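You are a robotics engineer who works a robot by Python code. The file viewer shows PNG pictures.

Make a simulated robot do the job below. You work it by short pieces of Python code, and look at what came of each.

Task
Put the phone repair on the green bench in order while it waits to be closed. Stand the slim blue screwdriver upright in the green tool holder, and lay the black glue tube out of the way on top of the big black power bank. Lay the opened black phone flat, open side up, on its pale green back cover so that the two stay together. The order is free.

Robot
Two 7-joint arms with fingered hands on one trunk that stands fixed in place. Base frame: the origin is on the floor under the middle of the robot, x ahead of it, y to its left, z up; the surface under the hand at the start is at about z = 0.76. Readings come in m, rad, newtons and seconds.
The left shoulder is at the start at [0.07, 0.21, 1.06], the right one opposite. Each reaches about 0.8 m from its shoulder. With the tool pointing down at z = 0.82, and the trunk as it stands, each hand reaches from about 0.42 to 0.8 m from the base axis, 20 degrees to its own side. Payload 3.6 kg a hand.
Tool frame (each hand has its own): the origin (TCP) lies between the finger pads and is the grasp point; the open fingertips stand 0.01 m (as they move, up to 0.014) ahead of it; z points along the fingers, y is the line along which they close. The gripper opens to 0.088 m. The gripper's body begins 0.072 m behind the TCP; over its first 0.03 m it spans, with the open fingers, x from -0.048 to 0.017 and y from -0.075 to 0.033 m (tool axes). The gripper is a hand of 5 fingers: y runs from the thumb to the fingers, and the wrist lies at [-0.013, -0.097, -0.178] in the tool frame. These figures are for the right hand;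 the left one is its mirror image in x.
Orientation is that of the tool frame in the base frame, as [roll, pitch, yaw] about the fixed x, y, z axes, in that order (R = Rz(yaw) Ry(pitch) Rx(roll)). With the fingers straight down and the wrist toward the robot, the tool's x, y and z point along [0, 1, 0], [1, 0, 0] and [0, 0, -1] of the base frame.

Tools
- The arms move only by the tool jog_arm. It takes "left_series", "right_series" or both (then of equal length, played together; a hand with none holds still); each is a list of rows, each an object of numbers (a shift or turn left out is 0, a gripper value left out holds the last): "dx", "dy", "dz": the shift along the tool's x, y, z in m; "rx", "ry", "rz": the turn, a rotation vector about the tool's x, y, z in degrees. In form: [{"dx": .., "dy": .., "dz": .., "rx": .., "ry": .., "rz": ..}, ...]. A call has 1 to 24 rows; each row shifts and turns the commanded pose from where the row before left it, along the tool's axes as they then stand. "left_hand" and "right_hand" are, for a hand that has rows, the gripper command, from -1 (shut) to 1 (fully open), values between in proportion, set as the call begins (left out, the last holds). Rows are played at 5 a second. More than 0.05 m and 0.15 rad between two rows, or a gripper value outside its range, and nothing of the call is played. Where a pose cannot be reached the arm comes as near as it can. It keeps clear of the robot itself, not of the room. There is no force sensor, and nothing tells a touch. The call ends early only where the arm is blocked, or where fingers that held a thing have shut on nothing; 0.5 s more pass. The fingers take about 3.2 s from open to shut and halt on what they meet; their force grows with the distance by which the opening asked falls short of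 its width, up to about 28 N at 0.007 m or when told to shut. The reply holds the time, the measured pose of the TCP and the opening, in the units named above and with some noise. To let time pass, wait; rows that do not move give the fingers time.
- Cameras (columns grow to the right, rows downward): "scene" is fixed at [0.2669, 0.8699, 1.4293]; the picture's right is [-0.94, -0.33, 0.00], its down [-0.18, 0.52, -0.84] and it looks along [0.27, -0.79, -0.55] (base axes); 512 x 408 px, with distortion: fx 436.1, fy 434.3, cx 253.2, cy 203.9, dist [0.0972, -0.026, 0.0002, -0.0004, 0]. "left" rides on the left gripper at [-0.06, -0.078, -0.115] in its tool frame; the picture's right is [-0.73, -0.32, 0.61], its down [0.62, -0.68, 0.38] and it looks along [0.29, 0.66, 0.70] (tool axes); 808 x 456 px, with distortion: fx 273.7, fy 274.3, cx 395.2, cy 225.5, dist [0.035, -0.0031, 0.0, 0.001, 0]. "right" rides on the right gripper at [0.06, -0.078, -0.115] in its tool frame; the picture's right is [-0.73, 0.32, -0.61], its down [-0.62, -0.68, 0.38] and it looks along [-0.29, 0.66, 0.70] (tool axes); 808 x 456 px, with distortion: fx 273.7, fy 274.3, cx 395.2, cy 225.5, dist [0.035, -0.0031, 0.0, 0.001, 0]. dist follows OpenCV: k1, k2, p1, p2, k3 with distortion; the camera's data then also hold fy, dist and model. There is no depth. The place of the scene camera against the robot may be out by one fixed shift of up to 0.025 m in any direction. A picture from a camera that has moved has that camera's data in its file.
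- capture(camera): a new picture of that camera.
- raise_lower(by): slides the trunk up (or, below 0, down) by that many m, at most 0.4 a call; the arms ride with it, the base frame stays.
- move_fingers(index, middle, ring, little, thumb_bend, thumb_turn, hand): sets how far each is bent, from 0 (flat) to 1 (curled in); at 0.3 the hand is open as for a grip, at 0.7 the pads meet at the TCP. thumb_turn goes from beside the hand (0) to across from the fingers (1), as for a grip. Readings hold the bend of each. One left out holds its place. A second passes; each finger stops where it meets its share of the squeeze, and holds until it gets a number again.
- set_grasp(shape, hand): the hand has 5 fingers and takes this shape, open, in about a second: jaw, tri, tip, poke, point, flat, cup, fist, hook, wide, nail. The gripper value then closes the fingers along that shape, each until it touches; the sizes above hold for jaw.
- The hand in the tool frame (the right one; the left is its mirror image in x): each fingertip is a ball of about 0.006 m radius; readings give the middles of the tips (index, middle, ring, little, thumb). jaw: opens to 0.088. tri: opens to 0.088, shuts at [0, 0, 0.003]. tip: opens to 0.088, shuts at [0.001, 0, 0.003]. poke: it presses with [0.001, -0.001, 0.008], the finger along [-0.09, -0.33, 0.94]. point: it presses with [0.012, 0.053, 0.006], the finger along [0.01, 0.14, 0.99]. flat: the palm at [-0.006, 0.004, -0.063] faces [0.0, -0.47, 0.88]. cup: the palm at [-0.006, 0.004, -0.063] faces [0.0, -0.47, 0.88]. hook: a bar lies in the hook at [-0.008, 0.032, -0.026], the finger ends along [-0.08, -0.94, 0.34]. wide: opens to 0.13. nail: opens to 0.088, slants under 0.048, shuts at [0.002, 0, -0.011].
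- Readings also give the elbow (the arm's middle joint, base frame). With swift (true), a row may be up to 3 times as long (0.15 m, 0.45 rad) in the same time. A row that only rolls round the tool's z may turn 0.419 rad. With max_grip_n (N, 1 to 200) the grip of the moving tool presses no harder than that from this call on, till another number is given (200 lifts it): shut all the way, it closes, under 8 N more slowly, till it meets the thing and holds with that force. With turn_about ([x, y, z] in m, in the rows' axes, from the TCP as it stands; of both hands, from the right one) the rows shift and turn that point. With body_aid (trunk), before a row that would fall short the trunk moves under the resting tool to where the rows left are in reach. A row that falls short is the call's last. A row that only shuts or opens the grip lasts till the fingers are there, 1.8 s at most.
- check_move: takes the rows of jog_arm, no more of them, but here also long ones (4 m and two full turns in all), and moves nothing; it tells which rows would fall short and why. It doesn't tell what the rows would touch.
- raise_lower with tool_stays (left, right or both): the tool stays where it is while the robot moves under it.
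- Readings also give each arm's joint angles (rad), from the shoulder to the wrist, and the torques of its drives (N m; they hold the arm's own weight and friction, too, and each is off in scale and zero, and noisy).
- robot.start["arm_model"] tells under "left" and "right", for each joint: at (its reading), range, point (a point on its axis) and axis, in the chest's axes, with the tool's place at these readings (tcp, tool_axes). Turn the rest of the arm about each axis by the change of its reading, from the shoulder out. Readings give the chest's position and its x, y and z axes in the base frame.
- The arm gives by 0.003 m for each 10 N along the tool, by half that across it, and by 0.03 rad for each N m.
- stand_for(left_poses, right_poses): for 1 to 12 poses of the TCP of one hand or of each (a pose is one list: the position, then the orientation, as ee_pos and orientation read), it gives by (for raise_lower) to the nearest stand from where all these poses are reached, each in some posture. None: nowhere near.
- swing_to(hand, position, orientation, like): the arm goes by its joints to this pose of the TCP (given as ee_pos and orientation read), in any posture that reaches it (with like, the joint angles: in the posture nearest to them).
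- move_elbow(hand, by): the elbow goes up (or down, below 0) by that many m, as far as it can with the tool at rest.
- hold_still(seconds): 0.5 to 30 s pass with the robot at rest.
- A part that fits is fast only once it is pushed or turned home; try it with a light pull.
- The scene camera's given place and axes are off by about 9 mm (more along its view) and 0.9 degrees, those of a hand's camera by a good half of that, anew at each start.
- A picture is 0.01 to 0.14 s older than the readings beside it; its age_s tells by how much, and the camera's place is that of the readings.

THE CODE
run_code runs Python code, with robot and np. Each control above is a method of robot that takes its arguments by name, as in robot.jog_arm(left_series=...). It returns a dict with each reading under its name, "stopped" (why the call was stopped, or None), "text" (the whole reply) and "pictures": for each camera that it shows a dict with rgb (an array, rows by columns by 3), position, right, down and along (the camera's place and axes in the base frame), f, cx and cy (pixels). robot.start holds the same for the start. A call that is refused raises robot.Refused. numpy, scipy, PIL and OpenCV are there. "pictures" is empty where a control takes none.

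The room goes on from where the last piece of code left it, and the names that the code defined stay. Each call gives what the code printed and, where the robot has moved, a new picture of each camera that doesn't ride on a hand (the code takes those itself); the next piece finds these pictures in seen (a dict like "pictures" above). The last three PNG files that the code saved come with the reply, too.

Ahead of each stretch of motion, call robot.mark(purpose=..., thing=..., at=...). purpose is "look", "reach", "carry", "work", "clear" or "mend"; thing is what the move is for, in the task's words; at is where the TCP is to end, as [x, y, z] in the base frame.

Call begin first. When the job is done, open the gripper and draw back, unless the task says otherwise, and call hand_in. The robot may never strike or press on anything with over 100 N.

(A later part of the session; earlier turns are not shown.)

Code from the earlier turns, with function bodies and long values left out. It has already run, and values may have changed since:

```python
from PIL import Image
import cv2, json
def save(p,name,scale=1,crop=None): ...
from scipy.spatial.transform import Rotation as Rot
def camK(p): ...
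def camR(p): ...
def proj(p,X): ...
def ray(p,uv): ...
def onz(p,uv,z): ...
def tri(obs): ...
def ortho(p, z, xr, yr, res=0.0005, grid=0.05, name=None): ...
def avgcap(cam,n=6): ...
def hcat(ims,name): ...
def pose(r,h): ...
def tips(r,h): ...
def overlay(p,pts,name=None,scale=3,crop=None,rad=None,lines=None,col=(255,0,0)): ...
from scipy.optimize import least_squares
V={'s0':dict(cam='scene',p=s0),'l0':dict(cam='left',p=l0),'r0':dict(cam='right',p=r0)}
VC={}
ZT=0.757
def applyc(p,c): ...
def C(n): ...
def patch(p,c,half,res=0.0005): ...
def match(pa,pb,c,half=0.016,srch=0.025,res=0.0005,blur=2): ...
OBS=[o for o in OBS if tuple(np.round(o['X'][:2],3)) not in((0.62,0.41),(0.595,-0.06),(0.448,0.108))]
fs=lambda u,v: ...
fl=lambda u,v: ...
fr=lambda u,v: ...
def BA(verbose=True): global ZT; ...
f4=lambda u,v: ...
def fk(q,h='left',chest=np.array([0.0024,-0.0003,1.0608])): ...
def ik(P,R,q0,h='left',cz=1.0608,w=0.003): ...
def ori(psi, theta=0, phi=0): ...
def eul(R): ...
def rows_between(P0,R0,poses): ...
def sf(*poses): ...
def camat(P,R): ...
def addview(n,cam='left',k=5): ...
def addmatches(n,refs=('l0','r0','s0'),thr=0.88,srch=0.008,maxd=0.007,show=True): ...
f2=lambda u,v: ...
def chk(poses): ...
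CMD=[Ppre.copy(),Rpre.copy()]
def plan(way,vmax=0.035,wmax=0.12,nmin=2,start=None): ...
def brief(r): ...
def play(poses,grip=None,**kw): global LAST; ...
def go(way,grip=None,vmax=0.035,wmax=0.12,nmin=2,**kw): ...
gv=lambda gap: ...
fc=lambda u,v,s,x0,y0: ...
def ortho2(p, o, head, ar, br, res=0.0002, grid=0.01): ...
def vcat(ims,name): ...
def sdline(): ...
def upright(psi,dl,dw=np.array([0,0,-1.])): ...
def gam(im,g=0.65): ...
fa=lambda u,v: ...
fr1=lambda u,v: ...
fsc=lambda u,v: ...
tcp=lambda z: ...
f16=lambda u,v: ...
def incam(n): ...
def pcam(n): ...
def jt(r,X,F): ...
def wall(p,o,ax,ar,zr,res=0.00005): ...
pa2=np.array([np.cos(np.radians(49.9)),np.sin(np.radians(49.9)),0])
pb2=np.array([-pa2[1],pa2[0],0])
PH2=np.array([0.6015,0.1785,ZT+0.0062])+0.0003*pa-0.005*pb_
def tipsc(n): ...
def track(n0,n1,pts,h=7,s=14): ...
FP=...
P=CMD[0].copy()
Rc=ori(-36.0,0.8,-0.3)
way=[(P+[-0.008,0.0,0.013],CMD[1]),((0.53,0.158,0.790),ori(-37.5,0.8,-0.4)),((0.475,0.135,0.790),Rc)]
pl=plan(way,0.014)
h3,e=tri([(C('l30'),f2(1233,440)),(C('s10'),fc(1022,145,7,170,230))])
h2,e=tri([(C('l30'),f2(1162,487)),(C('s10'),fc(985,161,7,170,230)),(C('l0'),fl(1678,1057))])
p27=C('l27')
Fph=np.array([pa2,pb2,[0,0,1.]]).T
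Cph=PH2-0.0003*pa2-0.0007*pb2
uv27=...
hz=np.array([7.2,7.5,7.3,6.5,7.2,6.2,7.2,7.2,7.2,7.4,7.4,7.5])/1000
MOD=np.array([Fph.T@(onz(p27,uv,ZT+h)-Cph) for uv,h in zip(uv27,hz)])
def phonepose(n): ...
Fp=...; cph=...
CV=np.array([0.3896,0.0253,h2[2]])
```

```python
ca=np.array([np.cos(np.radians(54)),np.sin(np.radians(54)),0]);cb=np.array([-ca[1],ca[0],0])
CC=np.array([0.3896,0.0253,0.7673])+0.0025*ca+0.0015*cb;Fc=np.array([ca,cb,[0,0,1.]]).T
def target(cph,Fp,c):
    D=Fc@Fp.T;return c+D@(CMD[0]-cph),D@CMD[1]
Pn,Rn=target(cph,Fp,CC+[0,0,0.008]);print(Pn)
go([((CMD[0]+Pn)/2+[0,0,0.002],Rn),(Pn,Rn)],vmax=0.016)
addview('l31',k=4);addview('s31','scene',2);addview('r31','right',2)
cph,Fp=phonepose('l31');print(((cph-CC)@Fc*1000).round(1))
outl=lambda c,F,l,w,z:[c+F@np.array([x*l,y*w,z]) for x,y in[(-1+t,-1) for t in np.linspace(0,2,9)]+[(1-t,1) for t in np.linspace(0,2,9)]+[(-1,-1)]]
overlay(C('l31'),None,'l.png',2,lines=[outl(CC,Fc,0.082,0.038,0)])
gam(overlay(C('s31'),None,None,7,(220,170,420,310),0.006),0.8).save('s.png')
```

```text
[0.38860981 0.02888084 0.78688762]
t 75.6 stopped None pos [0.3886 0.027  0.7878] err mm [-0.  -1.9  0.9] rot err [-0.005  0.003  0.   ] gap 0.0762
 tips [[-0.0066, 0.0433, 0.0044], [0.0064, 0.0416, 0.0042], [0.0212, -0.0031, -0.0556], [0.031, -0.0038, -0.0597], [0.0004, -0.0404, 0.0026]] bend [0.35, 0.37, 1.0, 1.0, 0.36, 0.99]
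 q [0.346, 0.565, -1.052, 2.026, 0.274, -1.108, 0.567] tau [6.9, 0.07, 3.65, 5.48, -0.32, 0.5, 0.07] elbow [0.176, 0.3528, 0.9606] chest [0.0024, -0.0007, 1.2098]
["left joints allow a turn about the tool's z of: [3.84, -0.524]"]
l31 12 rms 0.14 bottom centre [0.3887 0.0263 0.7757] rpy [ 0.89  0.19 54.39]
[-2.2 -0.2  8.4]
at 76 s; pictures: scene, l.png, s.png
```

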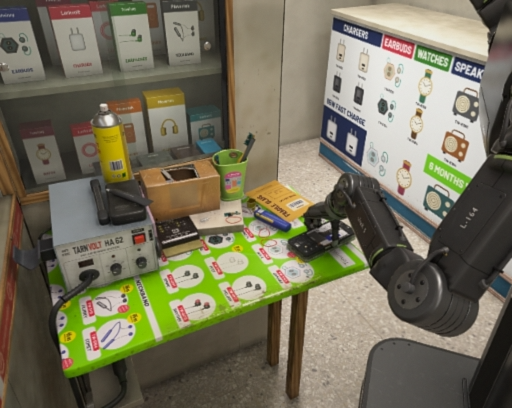

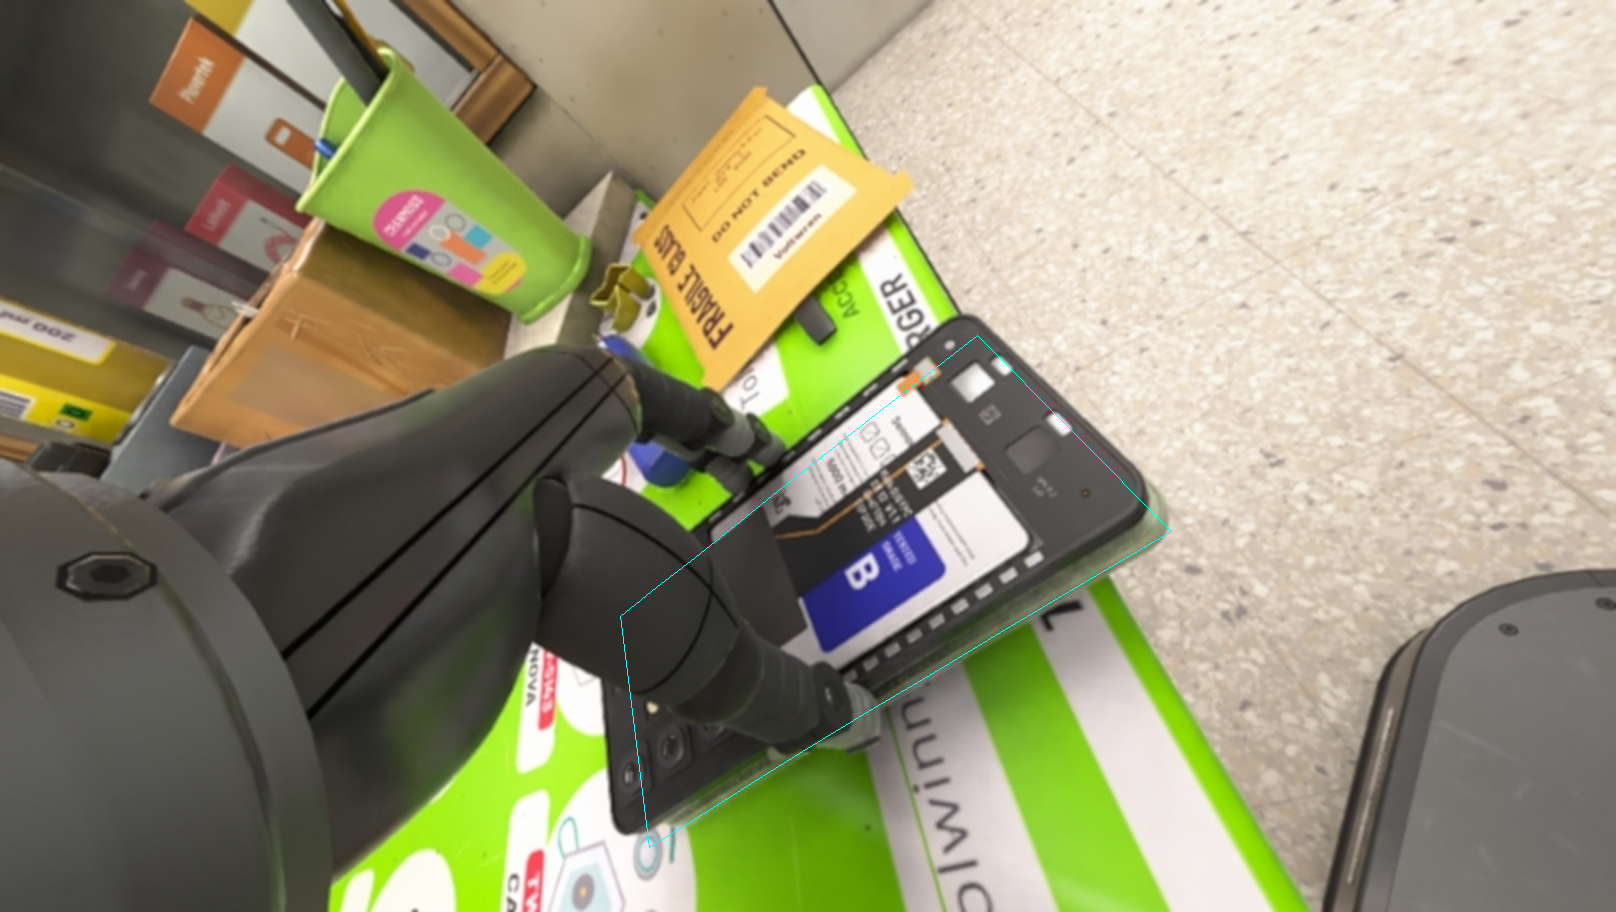

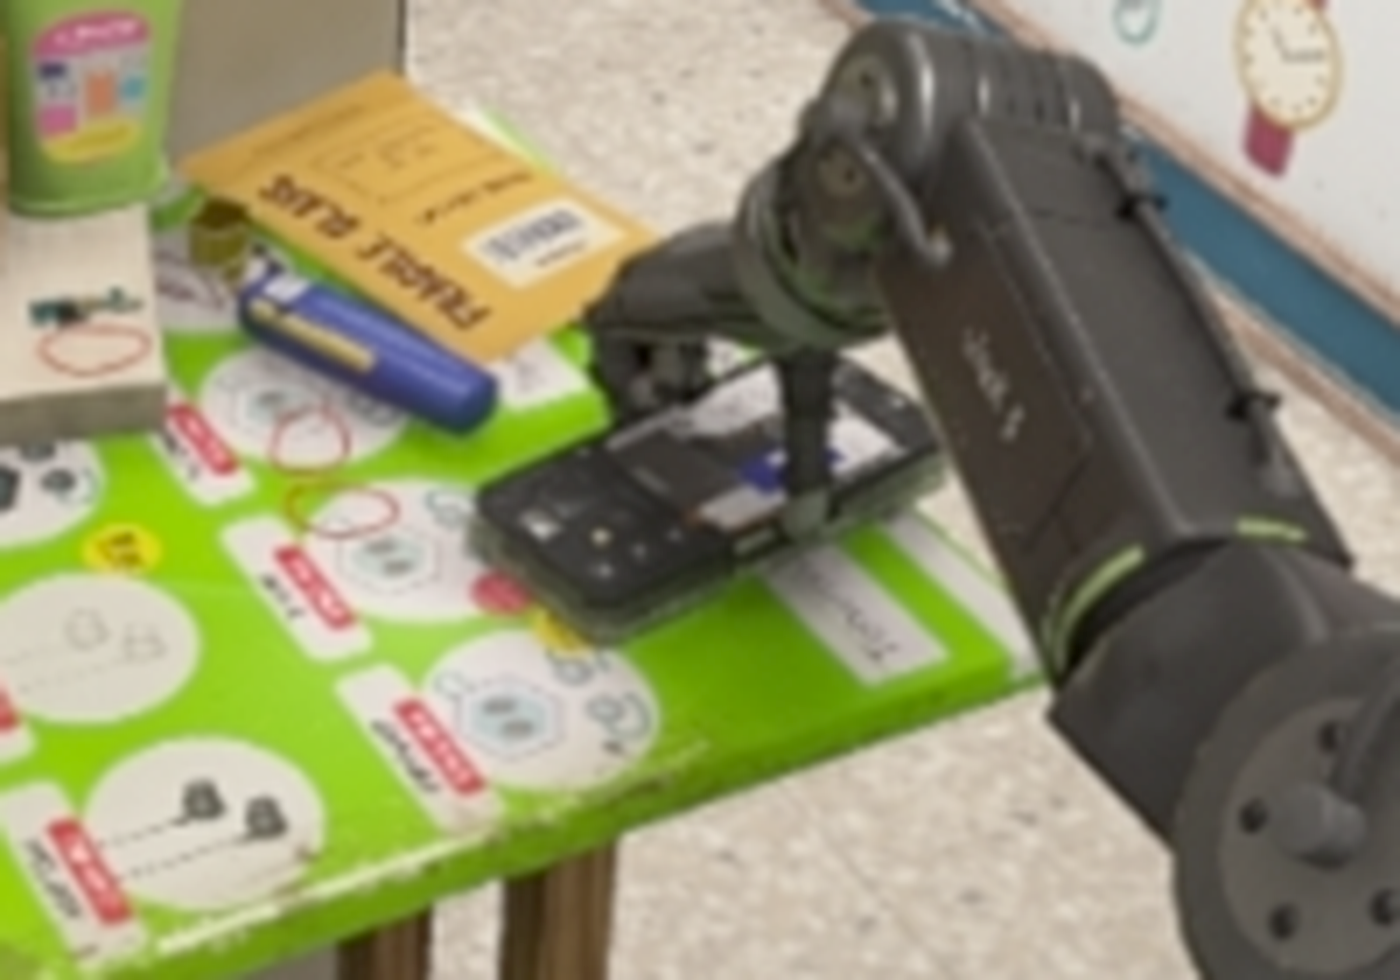

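```python
Pn,Rn=target(cph,Fp,CC-0.0012*ca+[0,0,-0.0008])
go([(Pn,Rn)],vmax=0.004)
addview('l32',k=4);addview('s32','scene',2)
cph,Fp=phonepose('l32');print(((cph-CC)@Fc*1000).round(1))
gam(overlay(C('l32'),None,None,4,(280,130,620,450)),0.8).save('l.png')
gam(overlay(C('s32'),None,None,9,(260,190,390,290),0.006),0.8).save('s.png')
```

```text
t 77.5 stopped None pos [0.3883 0.0283 0.7781] err mm [-0.6 -1.5  0.4] rot err [0.001 0.002 0.004] gap 0.0766
 tips [[-0.0066, 0.0433, 0.0044], [0.0064, 0.0416, 0.0042], [0.0212, -0.0031, -0.0556], [0.031, -0.0038, -0.0597], [0.0008, -0.0403, 0.0022]] bend [0.35, 0.37, 1.0, 1.0, 0.36, 0.99]
 q [0.326, 0.565, -1.056, 2.004, 0.243, -1.066, 0.567] tau [5.88, 1.25, 3.31, 4.68, -0.18, 0.33, 0.01] elbow [0.1695, 0.3508, 0.9572] chest [0.0041, 0.0, 1.2104]
["left joints allow a turn about the tool's z of: [3.84, -0.873]"]
l32 12 rms 0.2 bottom centre [0.3907 0.0285 0.7669] rpy [ 4.000e-02 -1.300e-01  5.399e+01]
[ 0.8 -0.5 -0.4]
at 78 s; pictures: scene, l.png, s.png
```

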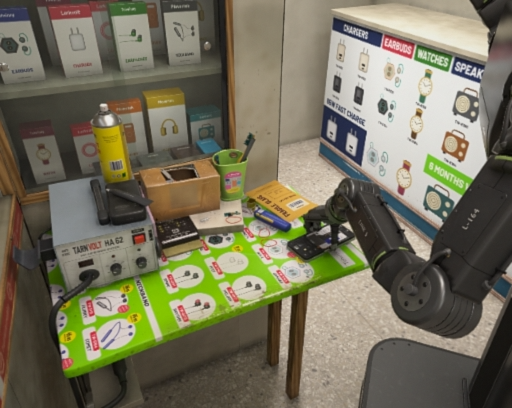

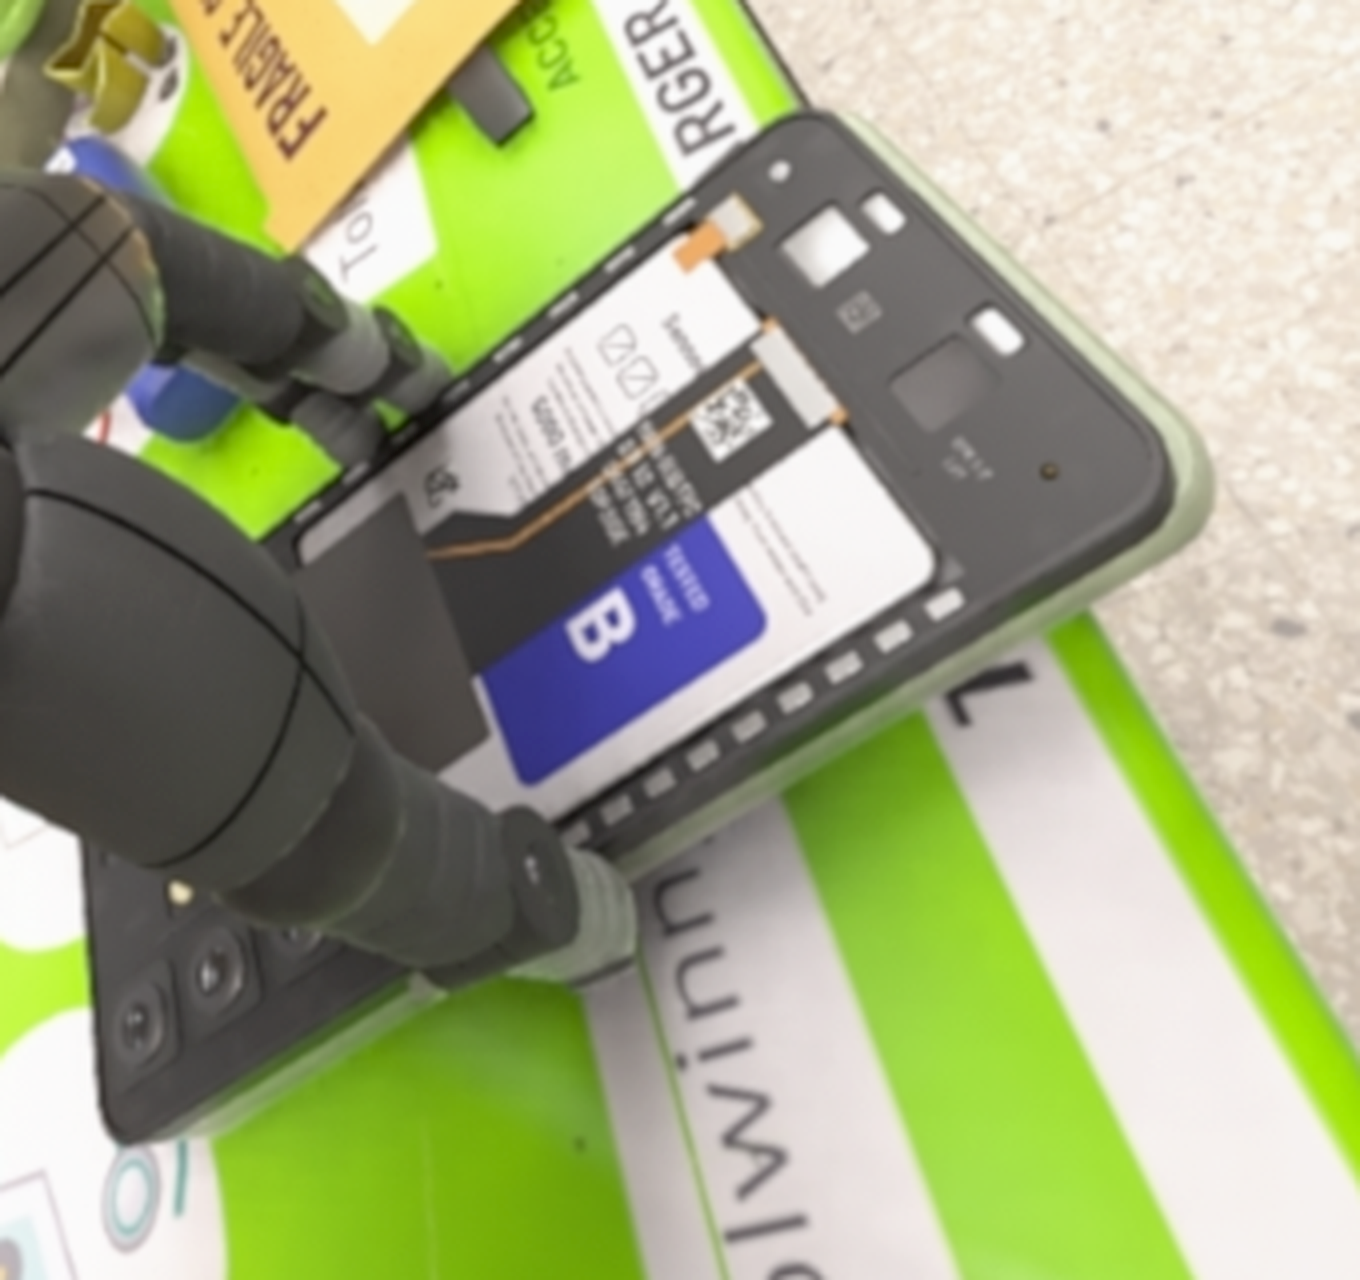

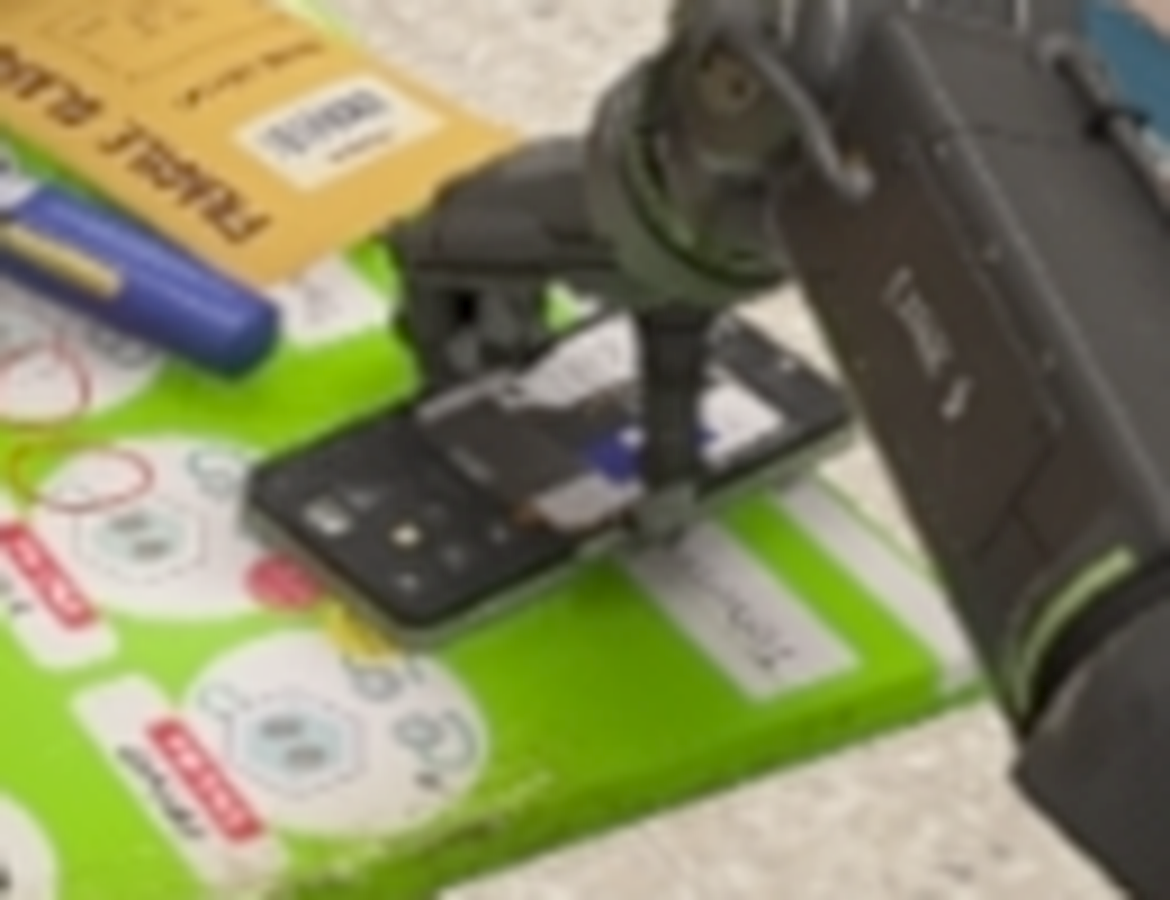

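```python
P=CMD[0].copy();R=CMD[1].copy()
Pe=np.array([0.385,0.075,0.90])
robot.mark(purpose='clear',thing='opened black phone',at=Pe.tolist())
pl=plan([(P+[0,0,0.03],R),(Pe,ori(-33,0,6))],vmax=0.022,start=[P,R]);print(chk(pl))
play([(P,R)]*5+pl,grip=1)
addview('l33',k=5);addview('s33','scene',5);addview('r33','right',5)
overlay(C('l33'),None,'l.png',2)
a=overlay(C('s0'),None,None,3,(30,90,390,390));b=overlay(C('s33'),None,None,3,(30,90,390,390))
hcat([a,b],'s.png')
gam(overlay(C('r33'),None,None,4,(0,40,330,456)),0.8).save('r.png')
```

```text
every row is in reach
t 82.0 stopped None pos [0.384  0.0738 0.8988] err mm [-1.  -1.2 -1.2] rot err [-0.003  0.005 -0.001] gap 0.0866
 tips [[-0.0079, 0.0483, 0.0023], [0.0067, 0.0487, 0.0047], [0.0202, -0.0058, -0.0475], [0.0315, -0.0062, -0.0513], [-0.0003, -0.0506, 0.0002]] bend [0.31, 0.31, 0.95, 0.96, 0.3, 0.97]
 q [0.38, 0.764, -0.906, 2.393, 0.367, -1.265, 0.641] tau [6.17, 2.86, 3.82, 4.38, -0.3, 0.39, 0.08] elbow [0.1757, 0.4044, 1.0008] chest [0.0025, 0.0008, 1.2118]
["left joints allow a turn about the tool's z of: [4.363, -0.175]"]
at 82 s; pictures: scene, l.png, r.png
```

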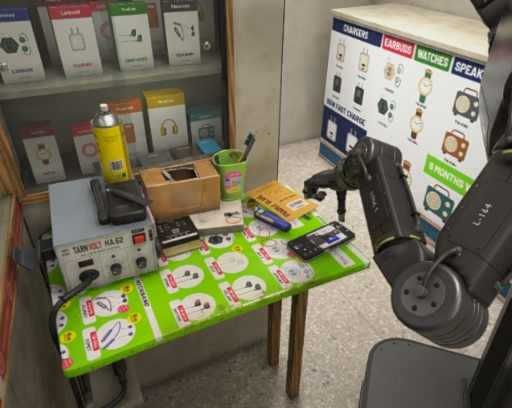

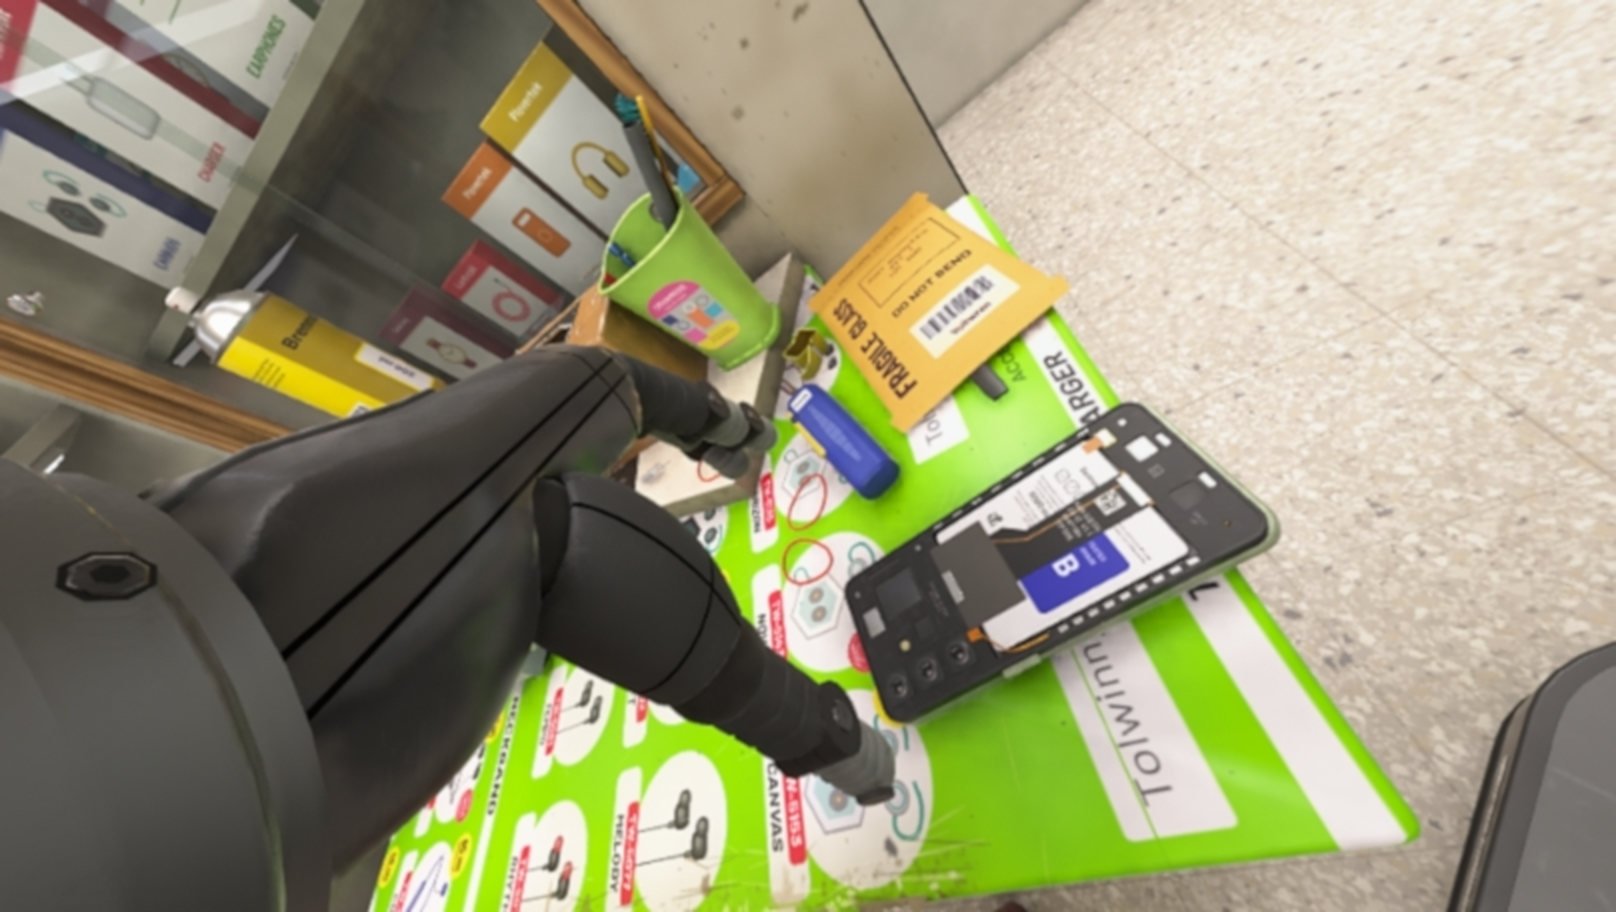

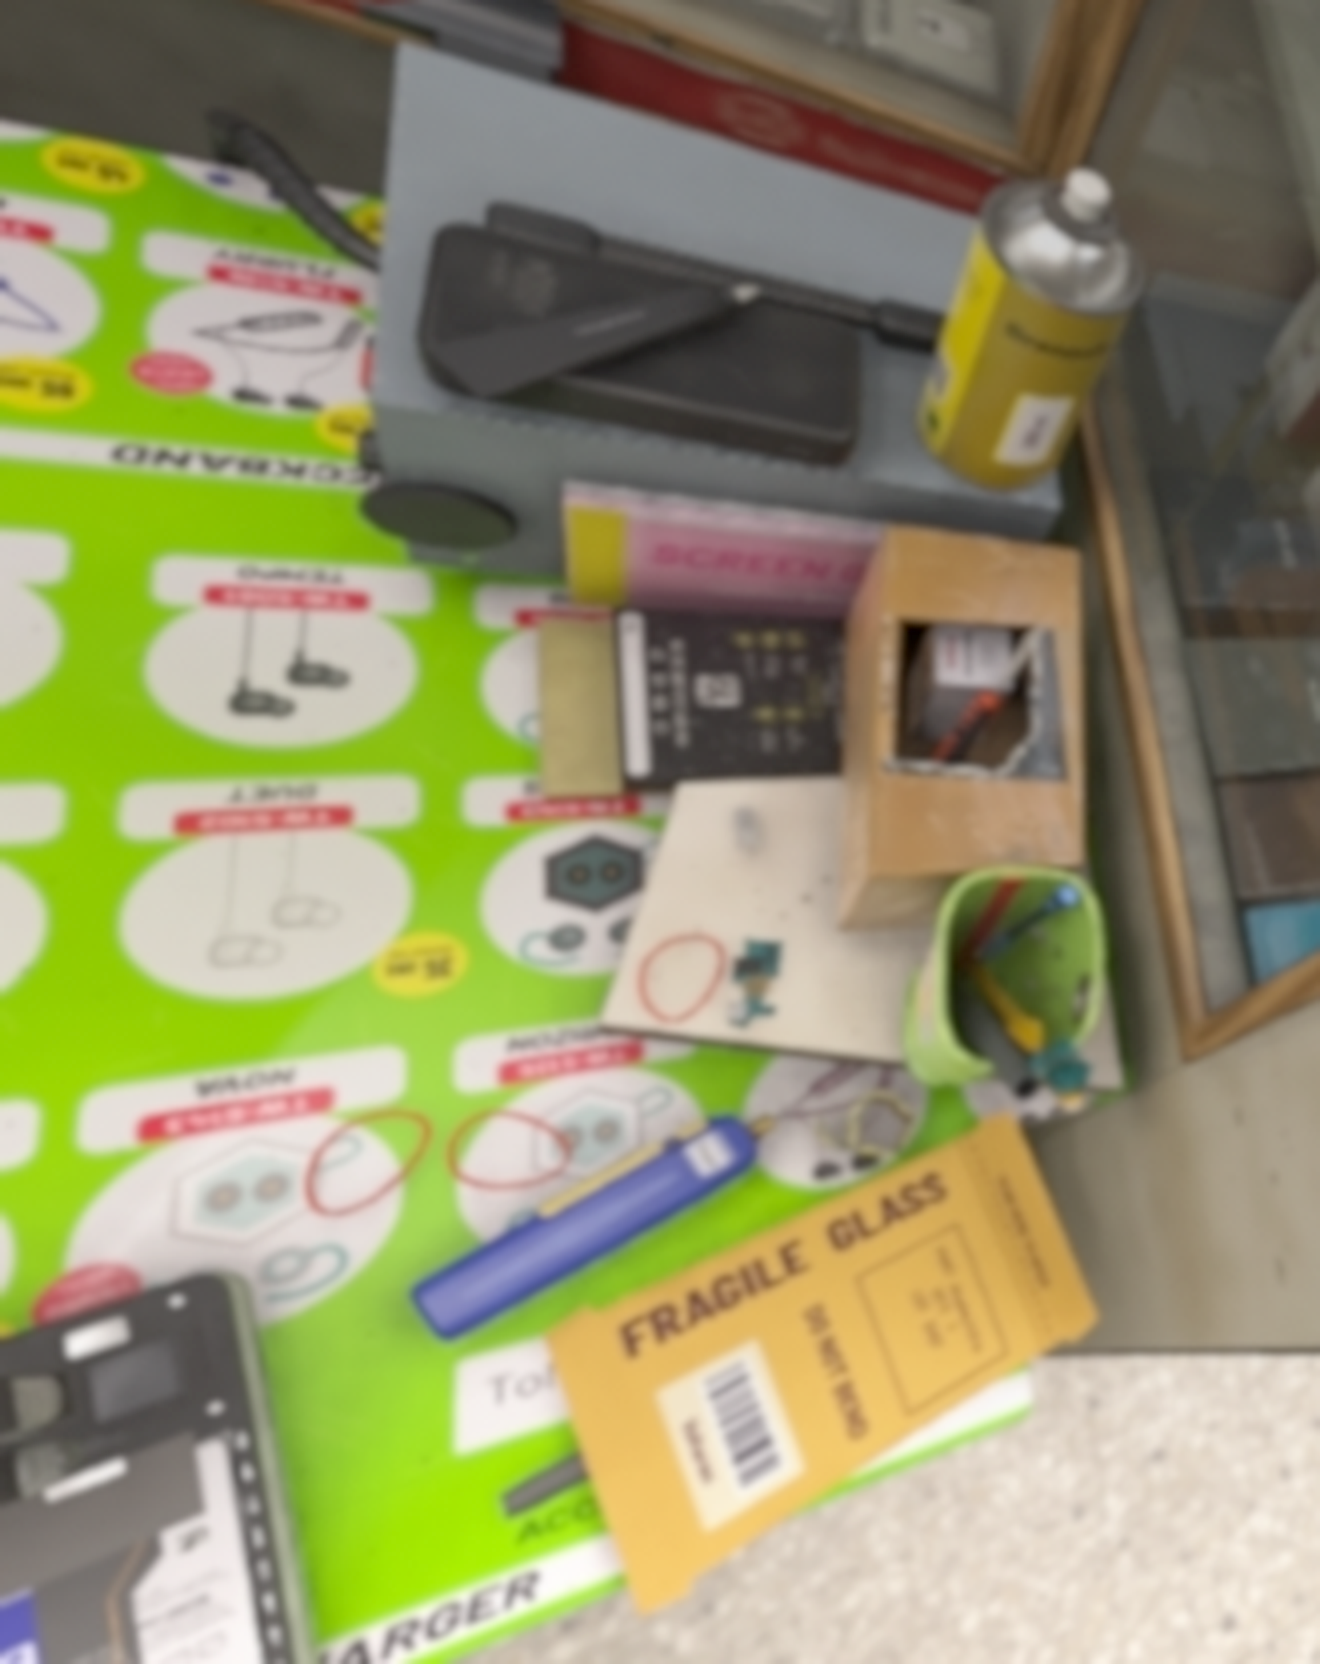

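```python
top,e=tri([(C('l19'),fc(436,320,5,360,200)),(C('r33'),fc(1067,897,4,0,40)),(C('l31'),f2(318,144))]);print(top,e)
o_,d_=ray(C('l19'),fc(712,507,5,360,200));pp=o_+np.linspace(0.25,0.4,3000)[:,None]*d_
j=pp[np.argmin(abs(np.linalg.norm(pp-top,axis=1)-0.097))];dd=(j-top)/np.linalg.norm(j-top)
print('lean',np.degrees(np.arccos(-dd[2])),'tip',top+0.121*dd)
A=V['s0']['p']['rgb'].astype(float);B=V['s33']['p']['rgb'].astype(float)
g=np.median(B[200:380,60:280].reshape(-1,3)/np.maximum(A[200:380,60:280].reshape(-1,3),1),0)
Df=np.clip(np.abs(B/g-A)*3,0,255).astype(np.uint8)
hcat([overlay(C('s33'),None,None,2.3,(30,90,390,390)),Image.fromarray(Df).crop((30,90,390,390)).resize((828,690))],'d.png')
```

```text
[ 0.69833111 -0.06460849  0.90316291] [0.0009, 0.0002, 0.0009]
lean 11.550529969434082 tip [ 0.67819854 -0.05112963  0.78461335]
at 82 s; pictures: d.png
```

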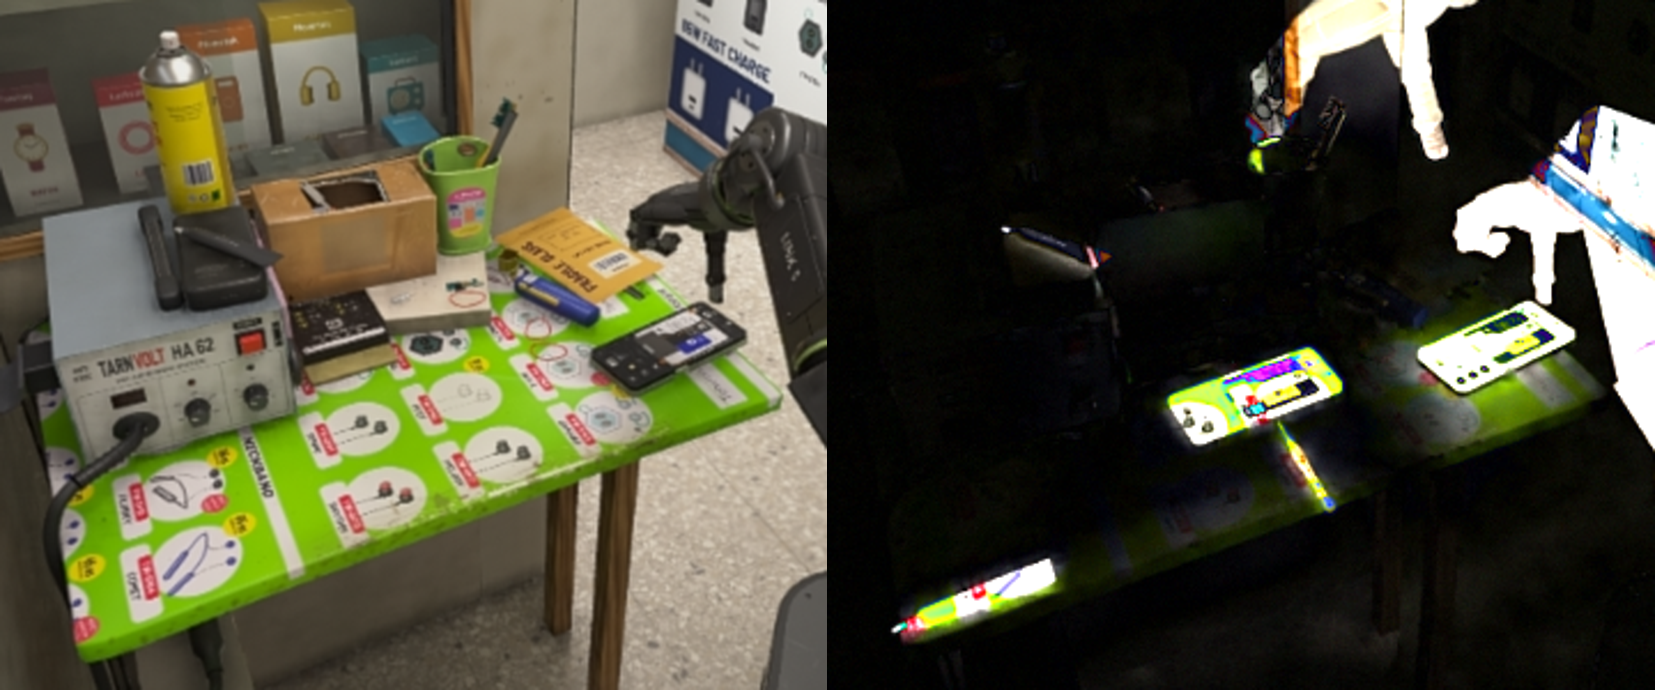

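Request:
hand_in()

```text
Handed in.
```

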